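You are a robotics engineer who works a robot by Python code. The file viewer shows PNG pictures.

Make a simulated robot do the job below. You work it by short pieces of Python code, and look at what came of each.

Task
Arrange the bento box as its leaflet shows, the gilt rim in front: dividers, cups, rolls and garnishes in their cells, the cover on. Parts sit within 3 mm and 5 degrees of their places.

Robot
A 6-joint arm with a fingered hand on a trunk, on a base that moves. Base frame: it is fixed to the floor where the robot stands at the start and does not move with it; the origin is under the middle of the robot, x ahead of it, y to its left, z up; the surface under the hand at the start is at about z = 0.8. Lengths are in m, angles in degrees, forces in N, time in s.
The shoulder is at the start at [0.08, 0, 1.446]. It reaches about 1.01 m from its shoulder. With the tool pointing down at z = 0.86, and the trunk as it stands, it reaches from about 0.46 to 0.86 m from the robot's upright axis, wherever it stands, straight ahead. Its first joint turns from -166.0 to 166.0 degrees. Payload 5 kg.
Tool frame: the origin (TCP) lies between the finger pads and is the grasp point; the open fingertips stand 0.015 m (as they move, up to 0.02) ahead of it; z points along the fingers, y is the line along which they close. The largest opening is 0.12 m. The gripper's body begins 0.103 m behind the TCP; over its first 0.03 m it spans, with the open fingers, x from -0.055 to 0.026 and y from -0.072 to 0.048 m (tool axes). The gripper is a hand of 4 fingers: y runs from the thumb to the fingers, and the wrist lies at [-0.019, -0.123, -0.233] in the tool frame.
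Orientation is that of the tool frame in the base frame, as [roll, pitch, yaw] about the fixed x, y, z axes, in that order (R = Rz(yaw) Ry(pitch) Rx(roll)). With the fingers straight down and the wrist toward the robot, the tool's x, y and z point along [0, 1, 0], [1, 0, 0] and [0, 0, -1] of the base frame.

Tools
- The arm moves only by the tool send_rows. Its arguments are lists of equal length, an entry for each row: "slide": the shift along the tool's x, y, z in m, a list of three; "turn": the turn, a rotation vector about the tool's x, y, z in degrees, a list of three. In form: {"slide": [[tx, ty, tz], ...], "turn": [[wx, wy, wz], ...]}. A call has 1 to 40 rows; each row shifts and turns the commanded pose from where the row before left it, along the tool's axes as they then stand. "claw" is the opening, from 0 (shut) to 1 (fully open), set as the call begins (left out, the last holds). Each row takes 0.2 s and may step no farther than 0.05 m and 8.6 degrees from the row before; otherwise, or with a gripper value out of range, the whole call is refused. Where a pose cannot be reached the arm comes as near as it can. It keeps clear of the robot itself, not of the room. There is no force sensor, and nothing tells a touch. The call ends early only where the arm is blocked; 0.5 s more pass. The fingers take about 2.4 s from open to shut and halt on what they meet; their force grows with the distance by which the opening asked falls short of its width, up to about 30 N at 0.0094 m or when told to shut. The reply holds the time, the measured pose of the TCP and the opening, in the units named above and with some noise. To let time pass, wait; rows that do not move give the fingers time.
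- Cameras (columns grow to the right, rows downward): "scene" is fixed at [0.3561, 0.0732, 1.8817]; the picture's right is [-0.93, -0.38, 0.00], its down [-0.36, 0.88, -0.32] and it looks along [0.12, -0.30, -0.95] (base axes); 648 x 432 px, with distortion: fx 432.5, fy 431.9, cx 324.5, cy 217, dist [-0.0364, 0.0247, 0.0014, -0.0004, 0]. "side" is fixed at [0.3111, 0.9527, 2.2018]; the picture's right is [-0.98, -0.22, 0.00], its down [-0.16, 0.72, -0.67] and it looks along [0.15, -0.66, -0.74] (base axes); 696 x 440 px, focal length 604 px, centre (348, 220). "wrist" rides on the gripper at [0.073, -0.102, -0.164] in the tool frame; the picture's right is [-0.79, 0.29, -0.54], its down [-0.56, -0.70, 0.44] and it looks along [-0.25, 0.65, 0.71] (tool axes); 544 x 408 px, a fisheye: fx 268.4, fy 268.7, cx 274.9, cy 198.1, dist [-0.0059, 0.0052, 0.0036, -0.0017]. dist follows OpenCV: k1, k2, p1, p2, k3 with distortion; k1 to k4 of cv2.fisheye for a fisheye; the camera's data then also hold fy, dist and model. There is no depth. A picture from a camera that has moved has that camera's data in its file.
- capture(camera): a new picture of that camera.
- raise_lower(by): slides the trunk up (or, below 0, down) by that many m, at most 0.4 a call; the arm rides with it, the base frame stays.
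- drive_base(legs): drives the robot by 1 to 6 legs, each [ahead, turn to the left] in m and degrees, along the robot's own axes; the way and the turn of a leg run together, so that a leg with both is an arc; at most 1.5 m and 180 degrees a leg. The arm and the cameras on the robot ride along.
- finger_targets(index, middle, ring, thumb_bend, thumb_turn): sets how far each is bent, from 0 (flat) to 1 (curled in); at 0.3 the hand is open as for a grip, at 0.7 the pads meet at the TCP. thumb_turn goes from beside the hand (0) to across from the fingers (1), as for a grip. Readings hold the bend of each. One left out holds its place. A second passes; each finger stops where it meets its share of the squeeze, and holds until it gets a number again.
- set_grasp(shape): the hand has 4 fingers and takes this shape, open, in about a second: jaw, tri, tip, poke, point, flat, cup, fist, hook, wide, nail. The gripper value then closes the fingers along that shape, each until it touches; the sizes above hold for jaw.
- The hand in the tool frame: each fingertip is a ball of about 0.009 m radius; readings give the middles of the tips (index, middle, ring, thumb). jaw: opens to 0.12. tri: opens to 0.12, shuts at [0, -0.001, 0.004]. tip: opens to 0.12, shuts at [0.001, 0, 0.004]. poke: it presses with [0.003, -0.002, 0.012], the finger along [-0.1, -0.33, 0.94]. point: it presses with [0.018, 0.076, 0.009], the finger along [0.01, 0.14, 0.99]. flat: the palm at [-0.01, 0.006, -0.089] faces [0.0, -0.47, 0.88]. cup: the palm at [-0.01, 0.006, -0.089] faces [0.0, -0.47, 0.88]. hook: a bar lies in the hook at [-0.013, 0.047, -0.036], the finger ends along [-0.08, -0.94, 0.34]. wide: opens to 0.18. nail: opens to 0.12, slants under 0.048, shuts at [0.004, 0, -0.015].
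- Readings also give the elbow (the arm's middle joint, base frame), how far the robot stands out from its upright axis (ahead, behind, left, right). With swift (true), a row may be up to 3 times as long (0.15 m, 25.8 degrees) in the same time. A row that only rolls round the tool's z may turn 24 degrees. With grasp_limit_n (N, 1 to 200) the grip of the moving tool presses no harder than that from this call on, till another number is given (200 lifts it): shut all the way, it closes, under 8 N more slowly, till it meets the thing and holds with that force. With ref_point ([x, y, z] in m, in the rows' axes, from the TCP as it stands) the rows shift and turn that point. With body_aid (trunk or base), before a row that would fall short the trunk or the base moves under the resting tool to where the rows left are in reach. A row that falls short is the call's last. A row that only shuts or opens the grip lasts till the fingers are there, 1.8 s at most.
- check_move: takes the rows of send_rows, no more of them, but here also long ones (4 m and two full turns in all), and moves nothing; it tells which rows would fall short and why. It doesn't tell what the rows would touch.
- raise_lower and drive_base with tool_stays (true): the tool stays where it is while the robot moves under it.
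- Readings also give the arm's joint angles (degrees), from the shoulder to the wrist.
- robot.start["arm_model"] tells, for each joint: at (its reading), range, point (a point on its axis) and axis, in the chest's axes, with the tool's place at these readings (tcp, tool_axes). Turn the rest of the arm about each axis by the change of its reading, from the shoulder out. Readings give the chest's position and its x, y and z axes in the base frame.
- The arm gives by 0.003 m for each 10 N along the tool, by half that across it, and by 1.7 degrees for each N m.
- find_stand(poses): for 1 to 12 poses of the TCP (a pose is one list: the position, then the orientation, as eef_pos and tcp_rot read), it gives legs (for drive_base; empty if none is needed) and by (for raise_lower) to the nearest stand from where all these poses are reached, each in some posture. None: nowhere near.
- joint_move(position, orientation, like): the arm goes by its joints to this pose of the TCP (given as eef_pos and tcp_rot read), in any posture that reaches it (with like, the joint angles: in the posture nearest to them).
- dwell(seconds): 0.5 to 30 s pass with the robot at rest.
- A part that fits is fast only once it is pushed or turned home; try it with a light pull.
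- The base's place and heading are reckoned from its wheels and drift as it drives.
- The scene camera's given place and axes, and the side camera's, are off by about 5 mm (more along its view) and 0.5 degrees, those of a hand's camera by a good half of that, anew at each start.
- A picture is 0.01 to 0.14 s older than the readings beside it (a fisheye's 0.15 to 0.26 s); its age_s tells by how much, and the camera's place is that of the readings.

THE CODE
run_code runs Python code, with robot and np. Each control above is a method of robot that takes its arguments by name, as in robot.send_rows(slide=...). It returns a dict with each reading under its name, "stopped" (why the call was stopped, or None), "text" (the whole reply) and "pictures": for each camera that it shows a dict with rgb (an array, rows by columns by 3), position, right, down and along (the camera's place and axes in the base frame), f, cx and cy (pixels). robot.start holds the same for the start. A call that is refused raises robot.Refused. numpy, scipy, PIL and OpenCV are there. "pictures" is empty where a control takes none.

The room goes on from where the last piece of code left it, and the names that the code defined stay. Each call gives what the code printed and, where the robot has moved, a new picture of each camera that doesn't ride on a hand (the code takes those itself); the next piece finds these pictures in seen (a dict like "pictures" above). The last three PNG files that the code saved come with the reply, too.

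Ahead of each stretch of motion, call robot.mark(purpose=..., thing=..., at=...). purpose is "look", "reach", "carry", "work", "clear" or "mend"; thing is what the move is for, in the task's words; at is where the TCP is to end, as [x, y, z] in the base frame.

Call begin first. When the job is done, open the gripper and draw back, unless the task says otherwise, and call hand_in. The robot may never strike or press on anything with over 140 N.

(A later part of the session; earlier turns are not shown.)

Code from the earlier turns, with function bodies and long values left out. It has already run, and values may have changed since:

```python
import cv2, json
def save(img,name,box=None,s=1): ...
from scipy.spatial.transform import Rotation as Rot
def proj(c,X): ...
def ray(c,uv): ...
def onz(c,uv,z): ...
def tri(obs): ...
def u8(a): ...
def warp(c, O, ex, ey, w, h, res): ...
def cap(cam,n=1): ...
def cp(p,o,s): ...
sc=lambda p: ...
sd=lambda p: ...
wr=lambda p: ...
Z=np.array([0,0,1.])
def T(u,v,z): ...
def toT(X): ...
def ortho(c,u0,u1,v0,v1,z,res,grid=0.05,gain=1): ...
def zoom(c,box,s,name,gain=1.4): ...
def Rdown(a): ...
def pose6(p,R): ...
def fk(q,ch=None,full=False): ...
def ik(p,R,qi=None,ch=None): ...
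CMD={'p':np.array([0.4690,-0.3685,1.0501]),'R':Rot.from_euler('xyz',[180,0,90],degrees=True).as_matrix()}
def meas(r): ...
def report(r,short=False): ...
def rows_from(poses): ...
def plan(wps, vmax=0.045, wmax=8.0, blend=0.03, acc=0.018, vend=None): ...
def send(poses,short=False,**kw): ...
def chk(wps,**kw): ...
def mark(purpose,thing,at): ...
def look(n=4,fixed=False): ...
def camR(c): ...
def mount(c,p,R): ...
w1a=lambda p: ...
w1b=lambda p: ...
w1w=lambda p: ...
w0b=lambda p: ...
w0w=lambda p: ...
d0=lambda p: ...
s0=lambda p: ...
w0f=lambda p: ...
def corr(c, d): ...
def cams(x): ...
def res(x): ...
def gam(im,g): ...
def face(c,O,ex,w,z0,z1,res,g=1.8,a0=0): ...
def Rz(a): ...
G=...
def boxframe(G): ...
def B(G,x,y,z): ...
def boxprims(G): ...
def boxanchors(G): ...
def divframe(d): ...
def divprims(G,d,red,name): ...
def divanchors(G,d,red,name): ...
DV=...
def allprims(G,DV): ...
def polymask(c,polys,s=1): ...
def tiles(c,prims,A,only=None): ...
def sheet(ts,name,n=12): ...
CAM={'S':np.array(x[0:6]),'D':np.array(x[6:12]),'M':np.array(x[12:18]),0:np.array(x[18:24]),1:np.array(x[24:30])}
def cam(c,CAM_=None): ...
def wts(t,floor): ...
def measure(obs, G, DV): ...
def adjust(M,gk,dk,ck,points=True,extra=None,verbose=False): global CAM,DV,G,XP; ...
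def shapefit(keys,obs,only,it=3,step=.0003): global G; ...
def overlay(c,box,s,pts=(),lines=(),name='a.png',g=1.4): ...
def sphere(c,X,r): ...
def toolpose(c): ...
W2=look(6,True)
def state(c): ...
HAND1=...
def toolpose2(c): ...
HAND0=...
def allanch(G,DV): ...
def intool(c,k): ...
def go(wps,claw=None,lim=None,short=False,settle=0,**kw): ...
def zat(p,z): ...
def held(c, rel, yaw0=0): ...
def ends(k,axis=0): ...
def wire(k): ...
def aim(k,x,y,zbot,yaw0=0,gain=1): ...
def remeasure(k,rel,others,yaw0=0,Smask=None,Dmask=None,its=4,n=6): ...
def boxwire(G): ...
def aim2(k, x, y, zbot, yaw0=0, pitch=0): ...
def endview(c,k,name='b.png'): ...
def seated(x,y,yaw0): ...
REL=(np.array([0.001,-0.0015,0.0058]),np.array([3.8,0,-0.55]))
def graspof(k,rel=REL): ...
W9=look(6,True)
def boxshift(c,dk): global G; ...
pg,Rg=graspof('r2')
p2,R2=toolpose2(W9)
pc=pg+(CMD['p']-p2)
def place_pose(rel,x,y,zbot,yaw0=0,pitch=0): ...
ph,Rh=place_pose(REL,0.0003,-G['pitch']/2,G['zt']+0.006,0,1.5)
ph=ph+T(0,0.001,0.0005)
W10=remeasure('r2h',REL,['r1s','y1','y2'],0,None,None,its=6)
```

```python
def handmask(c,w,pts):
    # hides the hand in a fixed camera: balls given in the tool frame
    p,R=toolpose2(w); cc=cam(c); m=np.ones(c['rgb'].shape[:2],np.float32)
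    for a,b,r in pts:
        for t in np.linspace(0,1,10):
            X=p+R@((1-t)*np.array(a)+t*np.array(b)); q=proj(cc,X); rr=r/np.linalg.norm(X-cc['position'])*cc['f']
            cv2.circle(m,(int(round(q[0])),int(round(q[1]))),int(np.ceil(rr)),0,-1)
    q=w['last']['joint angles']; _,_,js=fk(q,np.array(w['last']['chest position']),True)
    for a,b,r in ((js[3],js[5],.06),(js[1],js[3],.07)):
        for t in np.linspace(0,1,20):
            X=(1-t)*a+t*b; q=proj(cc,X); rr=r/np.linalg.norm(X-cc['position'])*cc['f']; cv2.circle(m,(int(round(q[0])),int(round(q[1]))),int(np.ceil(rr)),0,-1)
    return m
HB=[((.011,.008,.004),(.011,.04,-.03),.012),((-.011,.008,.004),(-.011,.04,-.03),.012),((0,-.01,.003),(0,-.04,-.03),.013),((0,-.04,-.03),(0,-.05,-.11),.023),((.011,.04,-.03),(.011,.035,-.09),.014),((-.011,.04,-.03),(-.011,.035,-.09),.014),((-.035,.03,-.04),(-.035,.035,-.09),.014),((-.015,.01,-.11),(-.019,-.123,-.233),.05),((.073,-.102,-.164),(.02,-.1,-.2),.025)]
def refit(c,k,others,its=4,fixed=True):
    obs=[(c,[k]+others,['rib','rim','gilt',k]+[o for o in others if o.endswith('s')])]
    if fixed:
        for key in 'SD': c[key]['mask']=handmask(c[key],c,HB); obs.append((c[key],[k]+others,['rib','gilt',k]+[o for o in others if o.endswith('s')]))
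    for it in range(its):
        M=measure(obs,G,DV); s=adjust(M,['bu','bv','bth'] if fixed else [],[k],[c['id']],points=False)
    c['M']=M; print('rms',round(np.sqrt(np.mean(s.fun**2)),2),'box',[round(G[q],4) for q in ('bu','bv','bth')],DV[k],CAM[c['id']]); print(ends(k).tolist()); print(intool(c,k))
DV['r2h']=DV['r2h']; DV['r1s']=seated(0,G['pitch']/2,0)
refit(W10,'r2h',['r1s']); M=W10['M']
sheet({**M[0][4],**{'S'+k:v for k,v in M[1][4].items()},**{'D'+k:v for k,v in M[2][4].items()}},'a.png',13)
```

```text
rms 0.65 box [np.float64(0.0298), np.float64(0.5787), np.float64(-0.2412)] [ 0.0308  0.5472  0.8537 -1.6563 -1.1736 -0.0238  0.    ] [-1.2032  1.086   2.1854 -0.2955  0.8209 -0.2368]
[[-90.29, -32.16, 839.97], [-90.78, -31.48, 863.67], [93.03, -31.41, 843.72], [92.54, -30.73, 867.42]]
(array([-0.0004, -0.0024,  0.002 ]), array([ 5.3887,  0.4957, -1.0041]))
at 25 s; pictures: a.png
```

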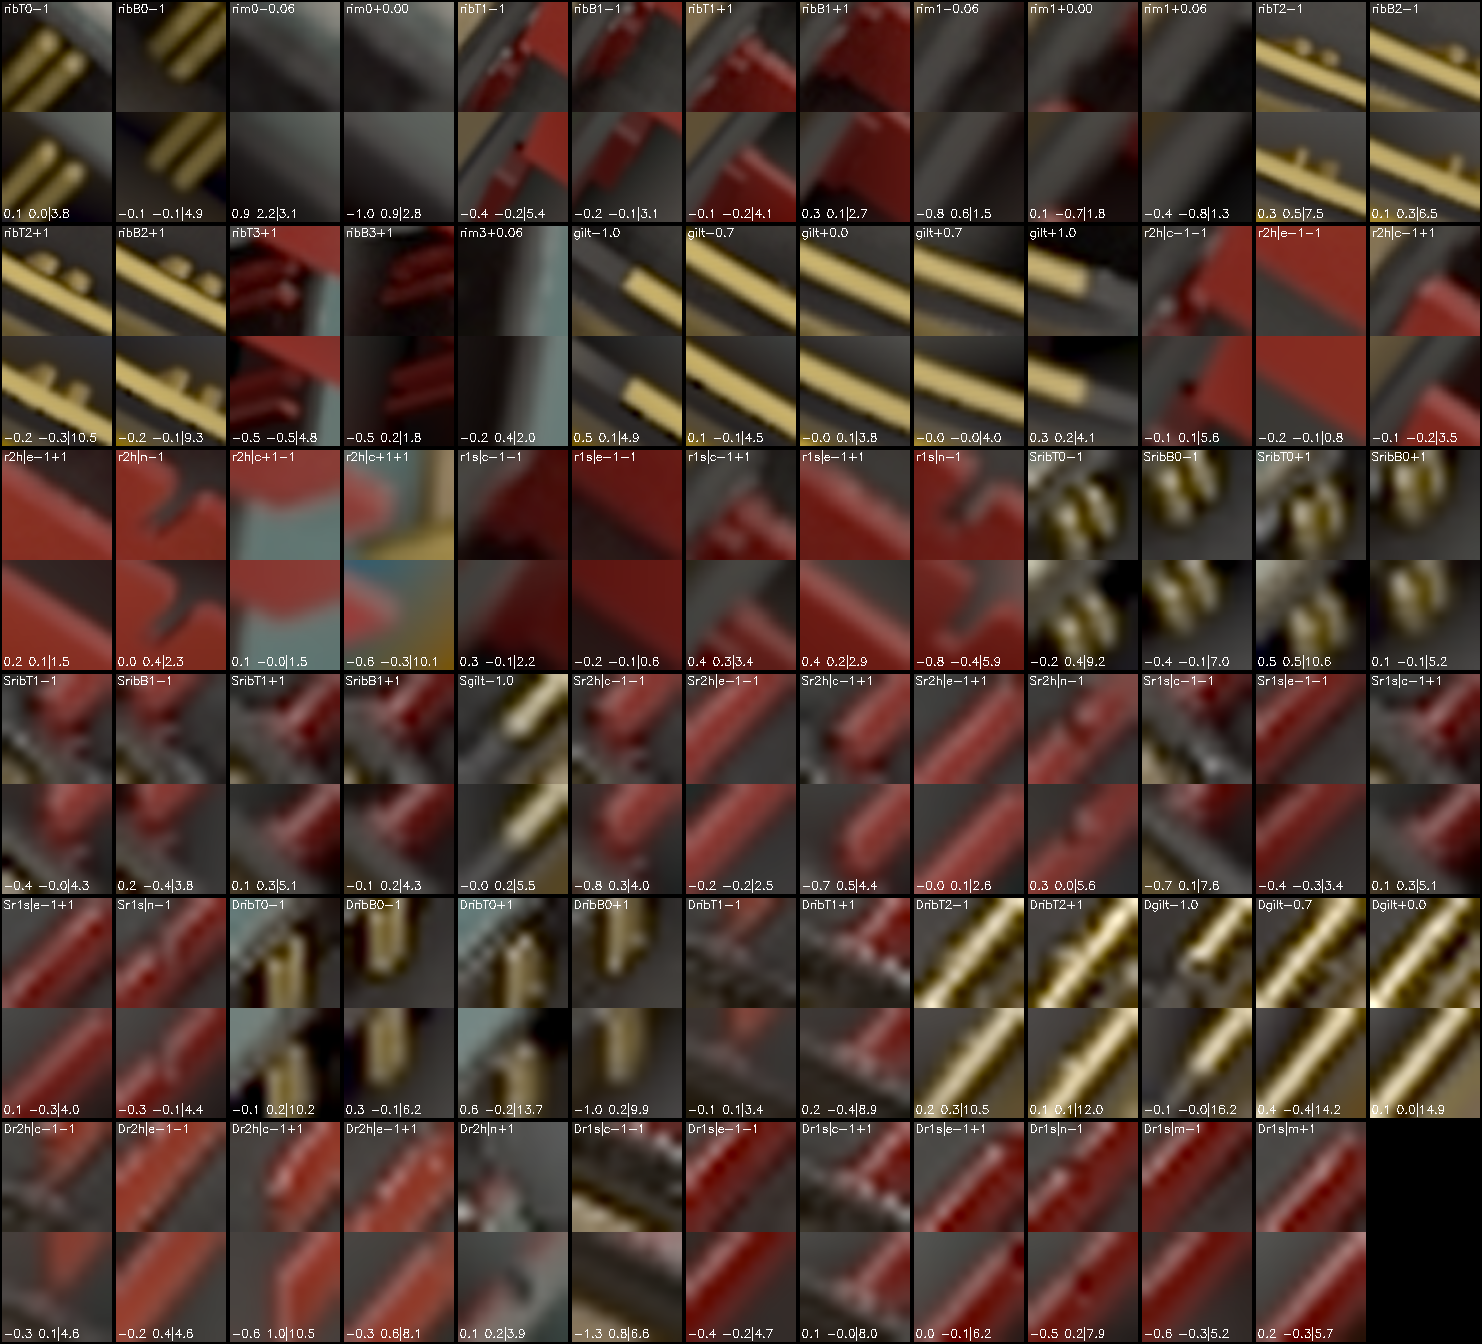

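```python
SEAT={'r1s':[0,1,0],'r2s':[0,-1,0]}; SOFF={}
def dpose(G,k,d):
    if k in SEAT:
        a,b,yaw=SEAT[k]; o=SOFF.get(k,(0,0))
        return np.r_[toT(B(G,a*G['pitch']/2+o[0],b*G['pitch']/2+o[1],G['zf']+G['Hh']/2)),0,0,G['bth'],yaw]
    return d
def allprims(G,DV): return boxprims(G)+sum([divprims(G,dpose(G,k,d),k[0]=='r',k) for k,d in DV.items()],[])
def allanch(G,DV):
    A=boxanchors(G)
    for k,d in DV.items(): A.update(divanchors(G,dpose(G,k,d),k[0]=='r',k+'|'))
    return A
DV['r2s']=seated(0,-G['pitch']/2,0); SOFF['r1s']=(-0.0007,0)
def remeasure(k,rel,others,yaw0=0,its=5):
    c=look(6,True); c['mask']=polymask(c,[HAND0]); DV[k]=held(c,rel,yaw0); refit(c,k,others,its); return c
rel=intool(W10,'r2h')
p,R=aim2('r2h',-0.0001,-G['pitch']/2,0.8335,0,1.5); print(toT(p-CMD['p']))
r=go([(zat(p,CMD['p'][2]-.002),R),(p,R)],vmax=.004,wmax=1.5,acc=.003,blend=.001,settle=1)
W11=remeasure('r2h',rel,['r1s']); endview(W11,'r2h')
```

```text
[-0.0012  0.0005 -0.0083]
t 26.2 stop None | T [0.0293 0.5496 0.8507] err(mm) [-0.6 -0.2  0.9] rot err [-0.18 -0.12 -0.29] gap 0.0004 chest z 1.4461
   tips [[0.0111, 0.0065, 0.0045], [-0.012, 0.0066, 0.0039], [-0.0339, -0.005, -0.0779], [0.0005, -0.0103, 0.0034]] q [32.5, -5.9, 0.0, 108.2, 6.1, -60.3, -11.7]
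rms 0.6 box [np.float64(0.0295), np.float64(0.5785), np.float64(-0.3133)] [ 0.0302  0.5469  0.846   0.0492 -1.364  -0.6265  0.    ] [-0.757   0.3239  1.0467  0.147  -0.2868  0.1531]
[[-90.48, -31.03, 831.93], [-91.05, -31.05, 855.64], [92.82, -32.03, 836.29], [92.26, -32.05, 860.0]]
(array([-0.0005, -0.0023,  0.0025]), array([ 5.2178,  0.6553, -0.9101]))
at 26 s; pictures: scene, side, b.png
```

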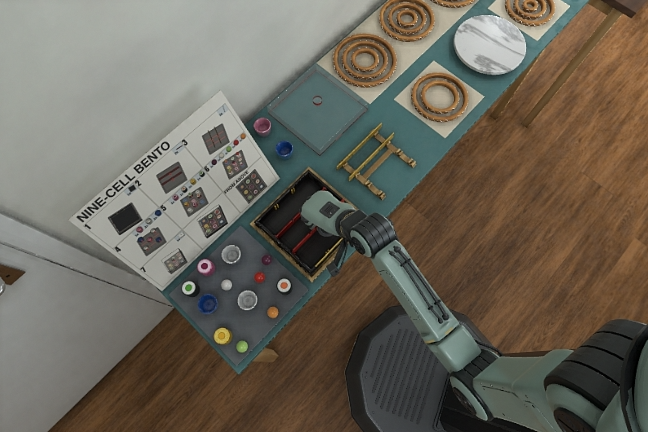

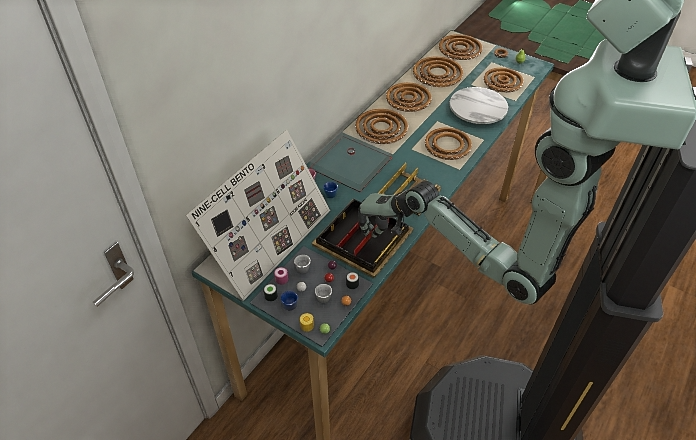

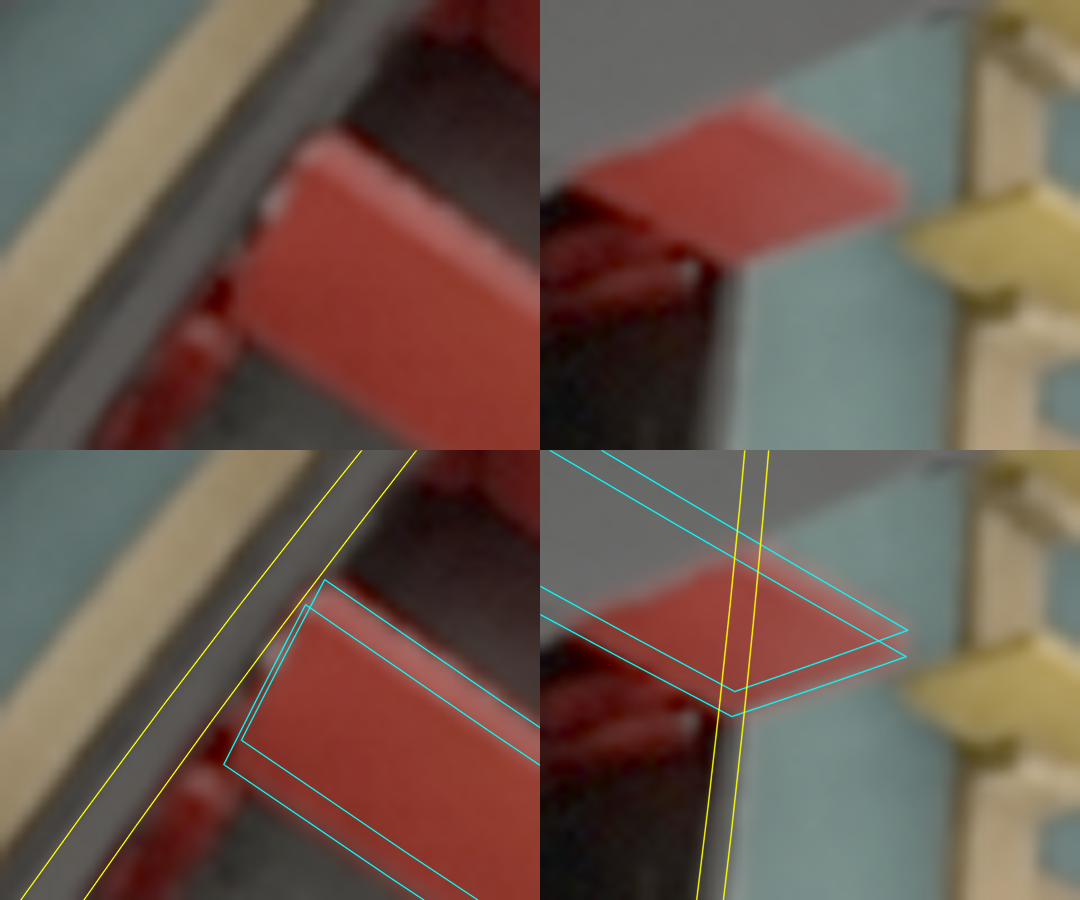

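```python
rel=intool(W11,'r2h')
p,R=aim2('r2h',-0.0008,-G['pitch']/2,0.8333,0,1.2); print(toT(p-CMD['p']))
r=go([(p,R)],vmax=.004,wmax=1.5,acc=.003,settle=1)
W12=remeasure('r2h',rel,['r1s']); endview(W12,'r2h')
```

```text
[-0.0017  0.0007 -0.0008]
t 26.9 stop None | T [0.0281 0.5493 0.8501] err(mm) [-0.1 -1.2  1.1] rot err [ 0.18  0.01 -0.09] gap 0.0004 chest z 1.4461
   tips [[0.0111, 0.0065, 0.0045], [-0.012, 0.0066, 0.0039], [-0.0339, -0.005, -0.0779], [0.0005, -0.0103, 0.0034]] q [32.8, -6.0, 0.0, 108.0, 7.1, -59.9, -12.6]
rms 0.62 box [np.float64(0.0295), np.float64(0.5786), np.float64(-0.3447)] [ 0.0295  0.5479  0.8453  0.5513 -0.7955 -0.1328  0.    ] [-0.2568  0.0979  2.7431  0.189   0.8497 -0.5028]
[[-91.26, -30.95, 832.21], [-91.59, -31.18, 855.93], [92.08, -30.29, 834.75], [91.75, -30.52, 858.47]]
(array([-0.0004, -0.0025,  0.0023]), array([ 5.1031,  0.8773, -0.9874]))
at 27 s; pictures: scene, side, b.png
```

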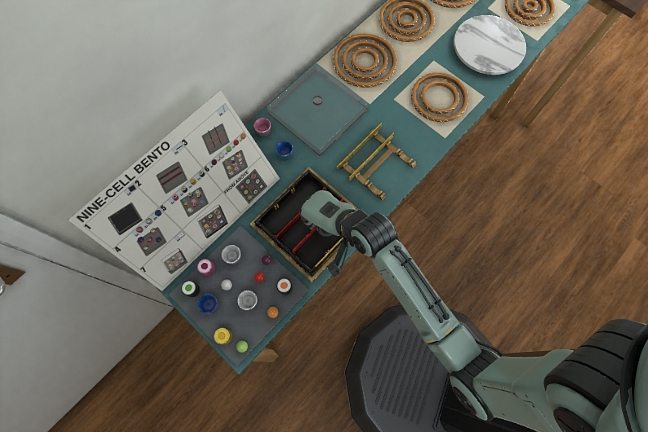

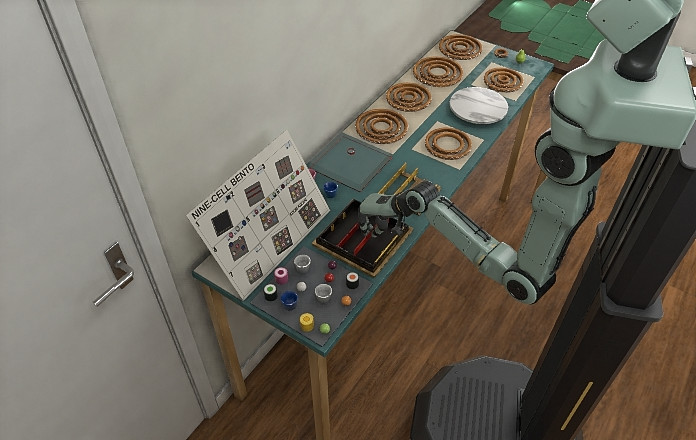

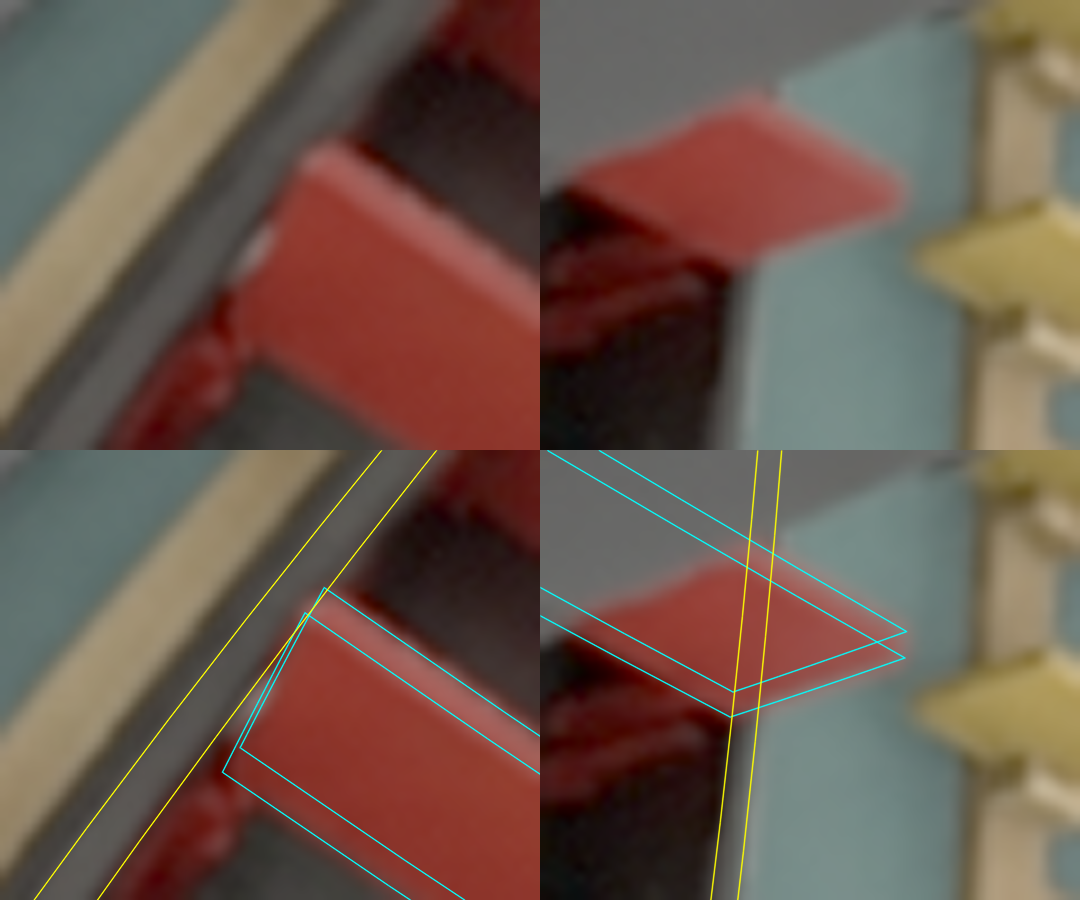

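```python
rel=intool(W12,'r2h')
p,R=aim2('r2h',-0.0012,-G['pitch']/2,0.8262,0,0.4); print(toT(p-CMD['p']))
r=send([(zat(p,CMD['p'][2]),CMD['R']),(zat(p,CMD['p'][2]-.0005),CMD['R']),(zat(p,CMD['p'][2]-.002),R),(zat(p,CMD['p'][2]-.0045),R),(p,R),(p,R)])
W13=remeasure('r2h',rel,['r1s']); endview(W13,'r2h')
```

```text
[-0.0014 -0.     -0.0073]
t 28.2 stop None | T [0.0273 0.5496 0.8433] err(mm) [ 0.5 -1.   1.6] rot err [ 0.04 -0.07  0.2 ] gap 0.0003 chest z 1.4461
   tips [[0.0111, 0.0065, 0.0045], [-0.012, 0.0066, 0.0039], [-0.0339, -0.005, -0.0779], [0.0005, -0.0103, 0.0034]] q [32.5, -5.6, 0.0, 106.7, 7.0, -59.9, -12.2]
rms 0.68 box [np.float64(0.0294), np.float64(0.5784), np.float64(-0.3134)] [ 0.0278  0.5478  0.8415 -1.1111 -1.1221  0.6764  0.    ] [ 1.2632 -1.0152 -2.6964  0.9988  0.283   0.4032]
[[-92.88, -32.41, 827.82], [-93.35, -31.95, 851.52], [90.42, -29.21, 831.38], [89.95, -28.75, 855.09]]
(array([-0.0005, -0.003 ,  0.0013]), array([ 5.9997,  0.1469, -1.7463]))
at 28 s; pictures: scene, side, b.png
```

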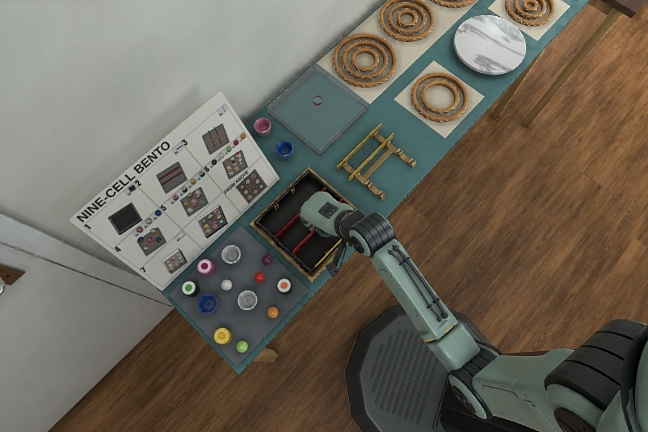

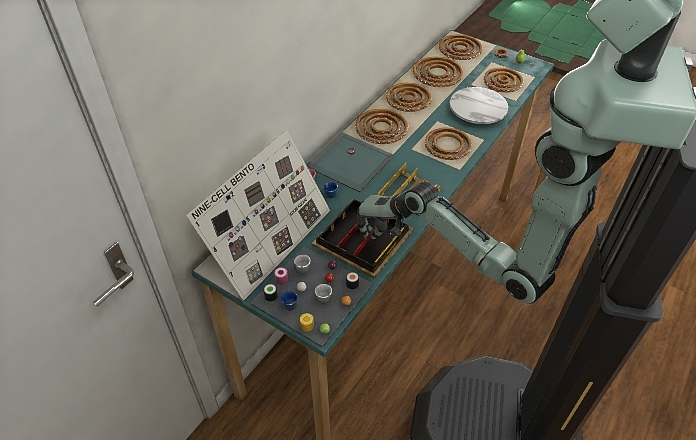

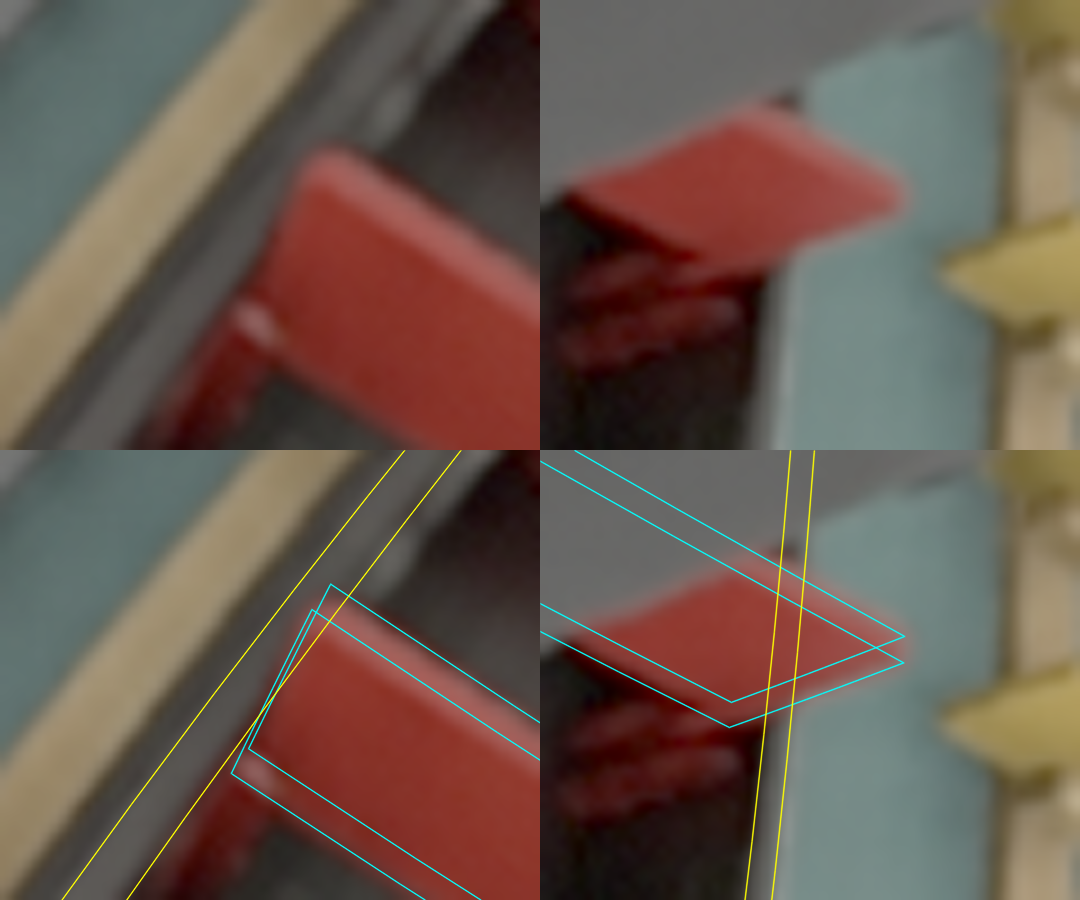

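```python
refit(W13,'r2h',['r1s'],6); endview(W13,'r2h')
for c in (W11,W12,W13): state(c); p,R=toolpose2(c); print('   img',toT(p),np.round(toT(p-c['cmd'][0])*1000,1),np.round(toT(Rot.from_matrix(R@c['cmd'][1].T).as_rotvec(degrees=True)),2))
```

```text
rms 0.67 box [np.float64(0.0294), np.float64(0.5784), np.float64(-0.3258)] [ 0.028   0.5483  0.8407 -0.1538 -1.8759  0.5926  0.    ] [ 0.9883 -0.9095 -2.5862  1.084   0.7215  0.1863]
[[-92.43, -31.61, 825.83], [-93.2, -31.55, 849.53], [90.81, -28.66, 831.83], [90.03, -28.6, 855.53]]
(array([-0.0007, -0.0026,  0.0021]), array([ 5.0617, -0.5587, -1.6855]))
cam-based T [0.0299 0.5488 0.8495] err [-0.  -1.  -0.3] rot err [-0.18 -0.23 -0.32]
   img [0.0297 0.549  0.8487] [-0.2 -0.8 -1.1] [-0.18 -0.19 -0.3 ]
cam-based T [0.0285 0.5489 0.8488] err [ 0.3 -1.6 -0.2] rot err [ 0.21  0.08 -0.21]
   img [0.0291 0.5502 0.8479] [ 0.9 -0.4 -1.2] [ 0.26 -0.01 -0.21]
cam-based T [0.0276 0.551  0.8411] err [ 0.8  0.5 -0.7] rot err [-0.05 -0.01  0.08]
   img [0.0273 0.5508 0.843 ] [0.5 0.2 1.2] [ 0.08 -0.02  0.09]
at 28 s; pictures: b.png
```

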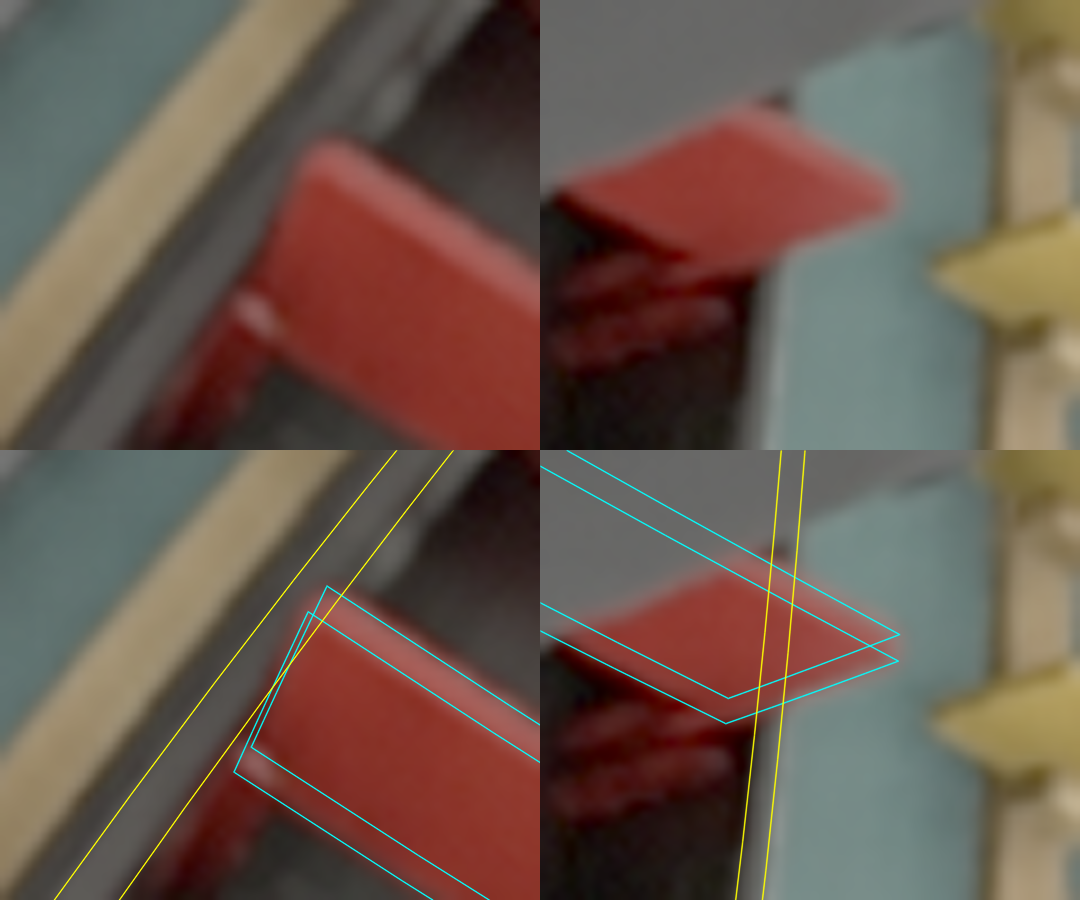

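```python
rel=intool(W13,'r2h')
p,R=aim2('r2h',-0.0007,-G['pitch']/2-0.0003,0.8293,0,1.7); print(toT(p-CMD['p']))
r=go([(p,R)],vmax=.002,wmax=.5,acc=.002,settle=1)
W14=remeasure('r2h',rel,['r1s'],its=8); endview(W14,'r2h')
```

```text
[ 0.0005 -0.001   0.0005]
t 29.1 stop None | T [0.0277 0.5481 0.8426] err(mm) [ 0.4 -1.4  0.4] rot err [-0.02 -0.05 -0.08] gap 0.0003 chest z 1.4461
   tips [[0.0111, 0.0065, 0.0045], [-0.0114, 0.0074, 0.0041], [-0.0339, -0.005, -0.0779], [0.0005, -0.0103, 0.0034]] q [32.3, -6.0, 0.0, 107.0, 6.2, -59.3, -10.7]
rms 0.66 box [np.float64(0.03), np.float64(0.5781), np.float64(-0.7129)] [ 0.0287  0.5468  0.8373 -0.3833 -2.2785 -0.6052  0.    ] [-0.6847  0.418   0.2119 -1.0495 -0.7393 -2.2911]
[[-92.03, -31.57, 821.83], [-92.98, -31.42, 845.53], [91.18, -31.2, 829.13], [90.23, -31.05, 852.83]]
(array([-0.0011, -0.0023,  0.0028]), array([ 5.2684, -0.9332, -1.53  ]))
at 29 s; pictures: scene, side, b.png
```

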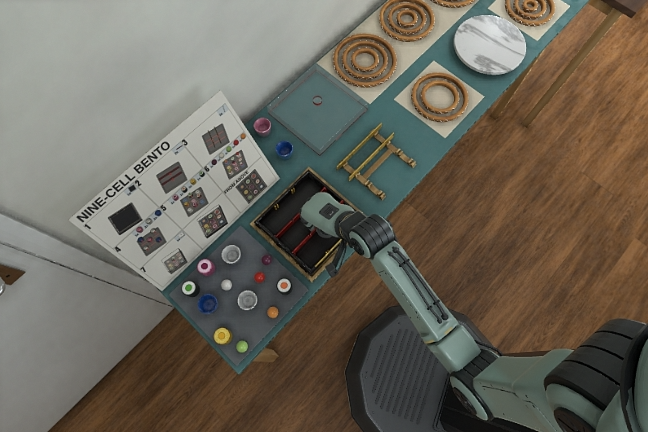

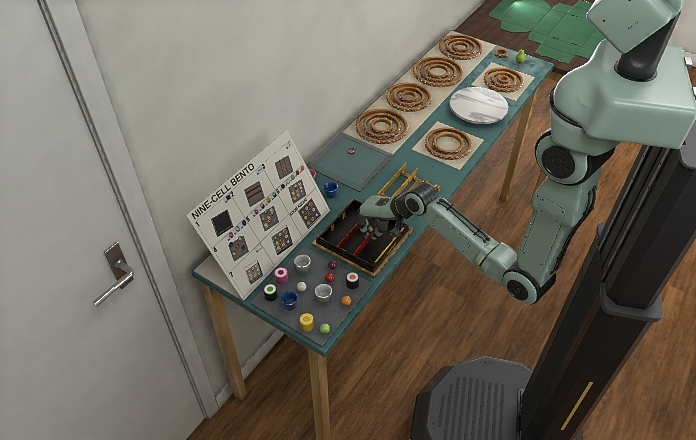

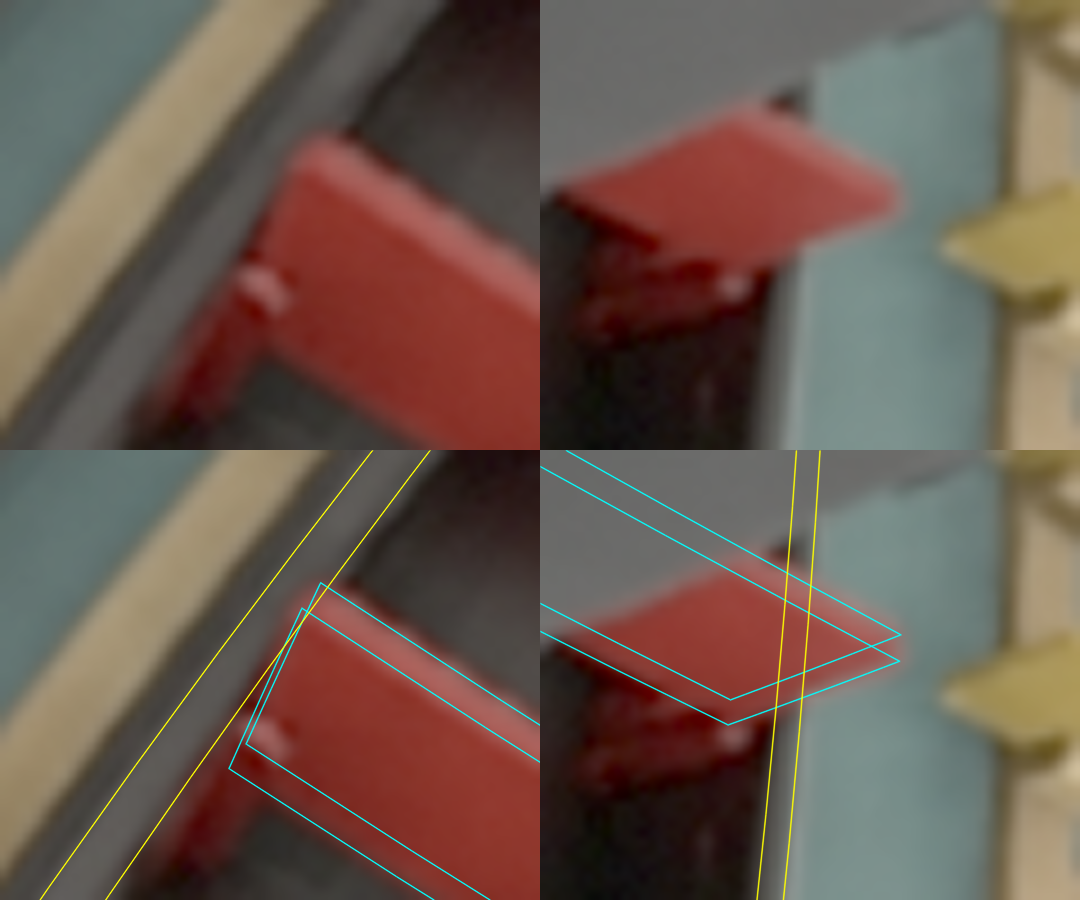

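```python
rel=intool(W14,'r2h')
p,R=aim2('r2h',-0.0005,-G['pitch']/2,G['zf']-0.0008,0,1.0); print(toT(p-CMD['p']))
r=go([(zat(p,CMD['p'][2]-.003),R),(p,R)],vmax=.004,wmax=1,acc=.002,blend=.001,settle=1)
c=look(6,True); W15=c; c['mask']=polymask(c,[HAND0]); DV['r2h']=seated(0,-G['pitch']/2,0); refit(c,'r2h',['r1s'],6); endview(W15,'r2h')
```

```text
[ 0.0005  0.0005 -0.0163]
t 30.9 stop None | T [0.028  0.5494 0.8262] err(mm) [ 0.1 -0.6  0.2] rot err [-0.26 -0.13  0.13] gap 0.0003 chest z 1.4461
   tips [[0.0111, 0.0065, 0.0045], [-0.0114, 0.0074, 0.0041], [-0.0339, -0.005, -0.0779], [0.0005, -0.0103, 0.0034]] q [33.1, -5.9, 0.0, 104.2, 8.1, -56.8, -11.9]
rms 0.73 box [np.float64(0.0295), np.float64(0.5786), np.float64(-0.3115)] [ 0.0296  0.5486  0.8189 -1.3779 -0.6988 -0.6125  0.    ] [-0.8936  2.1295  0.4195  0.5321 -0.5586  0.6483]
[[-91.24, -29.88, 805.92], [-91.53, -29.31, 829.63], [92.1, -30.82, 808.18], [91.81, -30.24, 831.89]]
(array([-0.0021, -0.0018,  0.0062]), array([ 6.5654, -0.6425, -1.5285]))
at 31 s; pictures: scene, side, b.png
```

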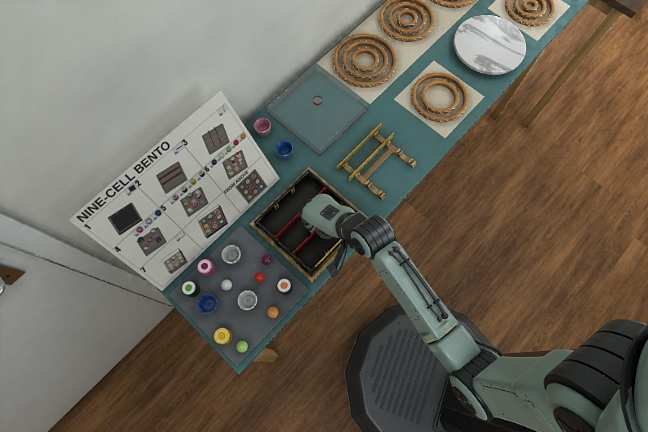

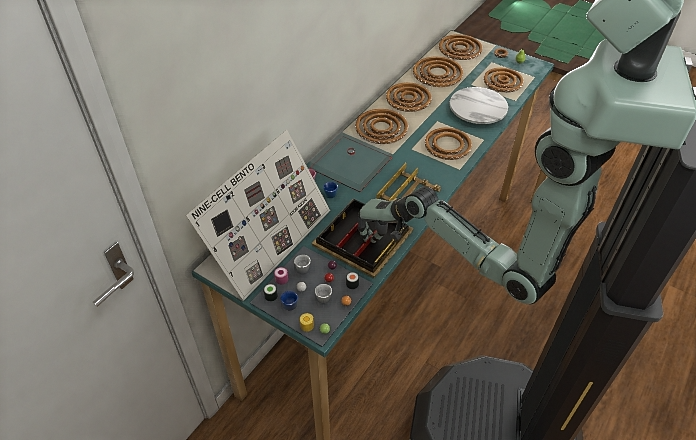

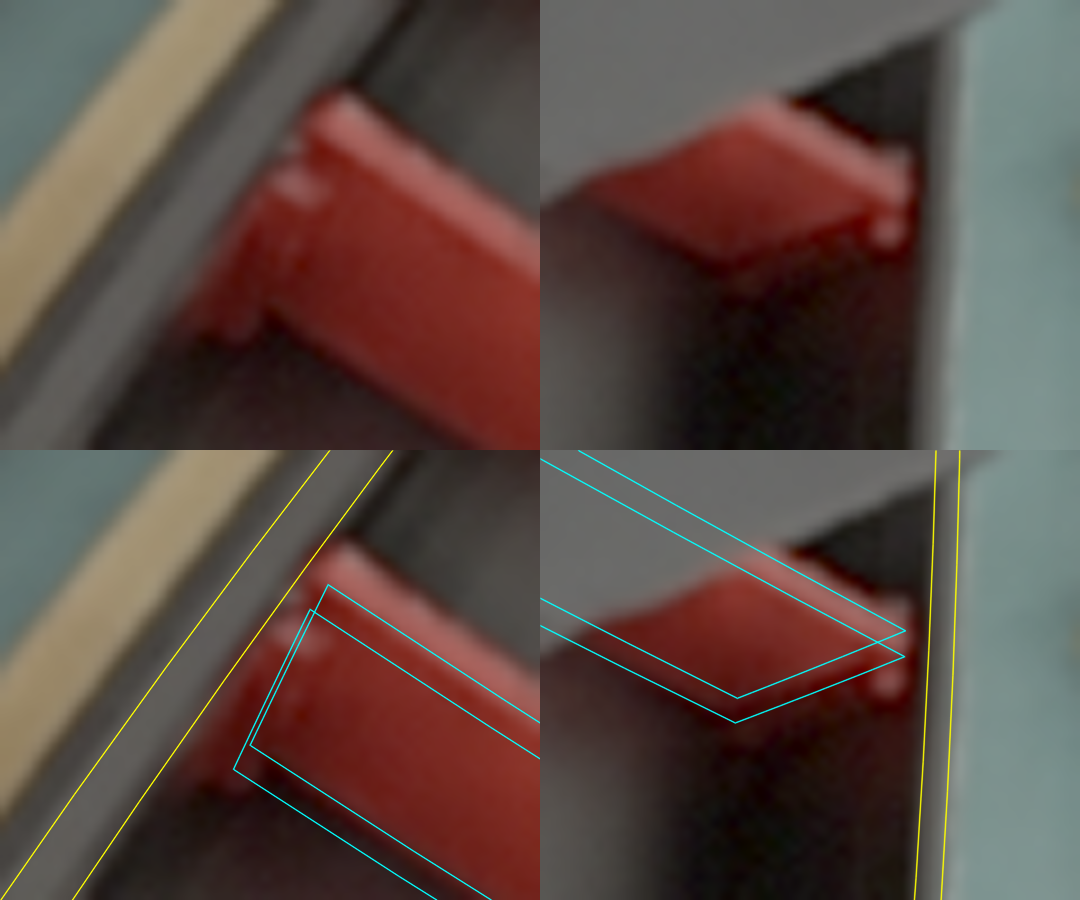

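```python
DV['r2h']=seated(0,-G['pitch']/2,0); DV['r2h'][2]+=.0025; refit(W15,'r2h',['r1s'],6); endview(W15,'r2h')
```

```text
rms 0.67 box [np.float64(0.0297), np.float64(0.5785), np.float64(-0.2789)] [ 0.0288  0.5477  0.8221 -1.0102  0.8835 -0.3944  0.    ] [-0.8149  2.5355  0.5094  0.6023 -0.3418  0.2492]
[[-92.61, -30.83, 811.61], [-92.24, -30.41, 835.32], [90.73, -31.22, 808.8], [91.09, -30.8, 832.51]]
(array([-0.001 , -0.0023,  0.0029]), array([ 6.2337,  0.9959, -1.6537]))
at 31 s; pictures: b.png
```

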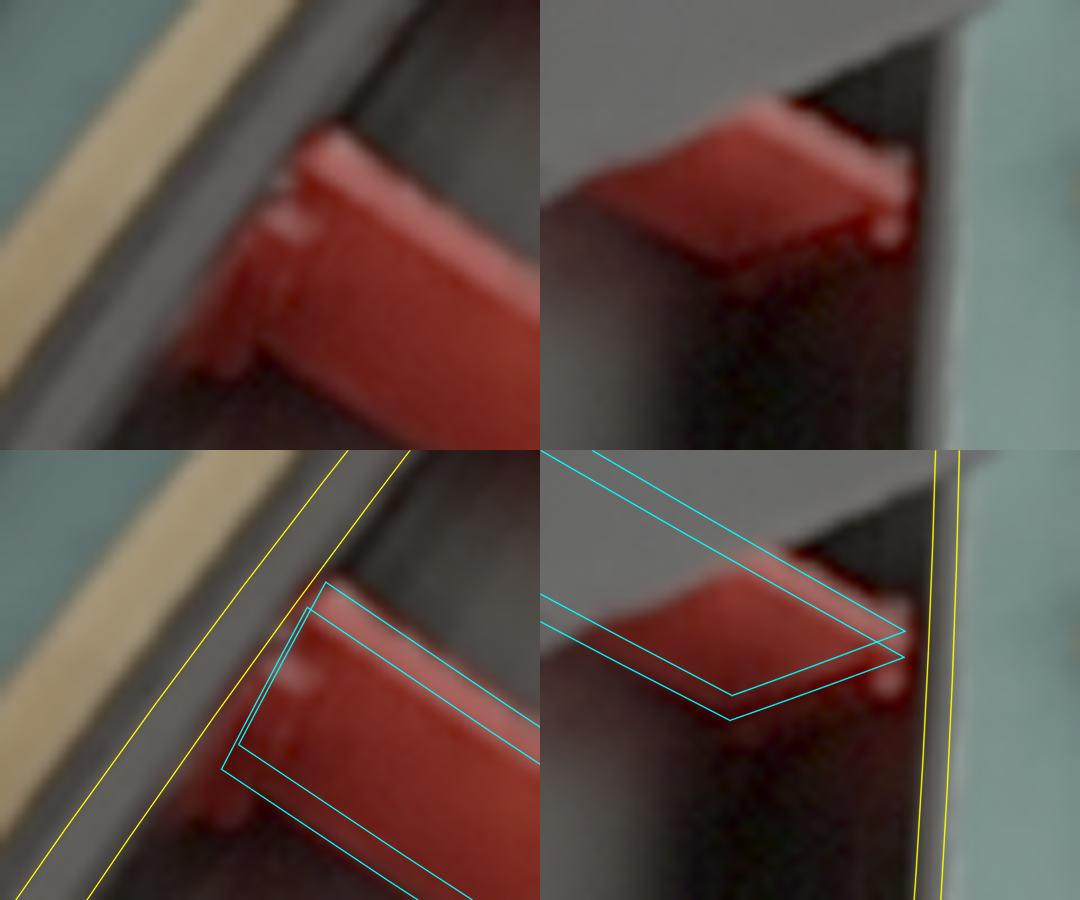

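```python
mark('work','second red divider',CMD['p']-Z*.0015)
r=send([(CMD['p']+T(0.0005,0,-0.0015),CMD['R'])],True)
mark('clear','second red divider',zat(CMD['p'],0.865))
r=send([(CMD['p'],CMD['R'])],True,claw=0.10)
REL=(np.array([0.0002,-0.002,0.0058]),np.array([4.5,0,-0.8]))
pg,Rg=graspof('y1',REL); pg=pg+T(0.0,0.0008,0.0005)
mark('reach','yellow divider',pg)
r=go([(zat(CMD['p'],0.872),CMD['R']),(zat(pg,0.872),Rg),(zat(pg,0.845),Rg)],vmax=.045,acc=.014,blend=.025,settle=1)
W16=look(6,True); W16['mask']=polymask(W16,[HAND1],2.5)*polymask(W16,[HAND0]); zoom(W16,(0,0,400,340),3.5,'w.png',1.6)
for k in 'SD': W16[k]['mask']=handmask(W16[k],W16,HB)
DV['r1f']=dpose(G,'r1s',None); DV['r2f']=dpose(G,'r2s',None)
for it in range(4):
    M=measure([(W16,['r1f','r2f','y1','y2'],None),(W16['S'],['r1f','r2f','y1','y2'],None),(W16['D'],['r1f','r2f','y1','y2'],None)],G,DV); s=adjust(M,['bu','bv','bth'],['r1f','r2f','y1','y2'],[16],points=False)
print([round(G[q],4) for q in ('bu','bv','bth')],CAM[16],intool(W16,'y1'),DV['y1'],DV['y2']); print(ends('r1f').tolist()); print(ends('r2f').tolist())
```

```text
t 31.3 stop None | T [0.0283 0.5493 0.8251] err(mm) [-0.  -0.7  0.6] rot err [-0.26 -0.03  0.23] gap 0.0003 chest z 1.4461
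t 32.8 stop None | T [0.0288 0.5489 0.8253] err(mm) [ 0.5 -1.1  0.8] rot err [-0.26 -0.13  0.03] gap 0.0146 chest z 1.4461
t 35.5 stop None | T [0.2801 0.5829 0.8446] err(mm) [ 0.9 -0.4 -0.4] rot err [-0.2   0.17  0.04] gap 0.012 chest z 1.4461
   tips [[0.011, 0.0153, 0.0052], [-0.0108, 0.016, 0.0049], [-0.0334, -0.0078, -0.0657], [-0.0005, -0.0168, 0.003]] q [62.6, 15.9, 0.0, 81.1, 27.9, -66.0, -44.5]
[np.float64(0.0297), np.float64(0.5785), np.float64(-0.2629)] [-1.3718  2.286   0.8392 -1.0938  0.7941 -0.4303] (array([ 0.0001, -0.0043,  0.0258]), array([ 4.7596, -0.0112, -0.6657])) [ 0.2803  0.5801  0.8182 -0.4697 -0.0624 -0.8336] [ 0.2808  0.6249  0.8177 -0.3353 -0.0064 -1.1464]
[[-92.31, 33.17, 804.05], [-92.53, 32.84, 827.76], [91.04, 32.4, 805.75], [90.81, 32.08, 829.46]]
[[-91.58, -30.36, 807.06], [-91.82, -29.75, 830.77], [91.76, -31.73, 808.93], [91.52, -31.12, 832.64]]
at 35 s; pictures: scene, side, w.png
```

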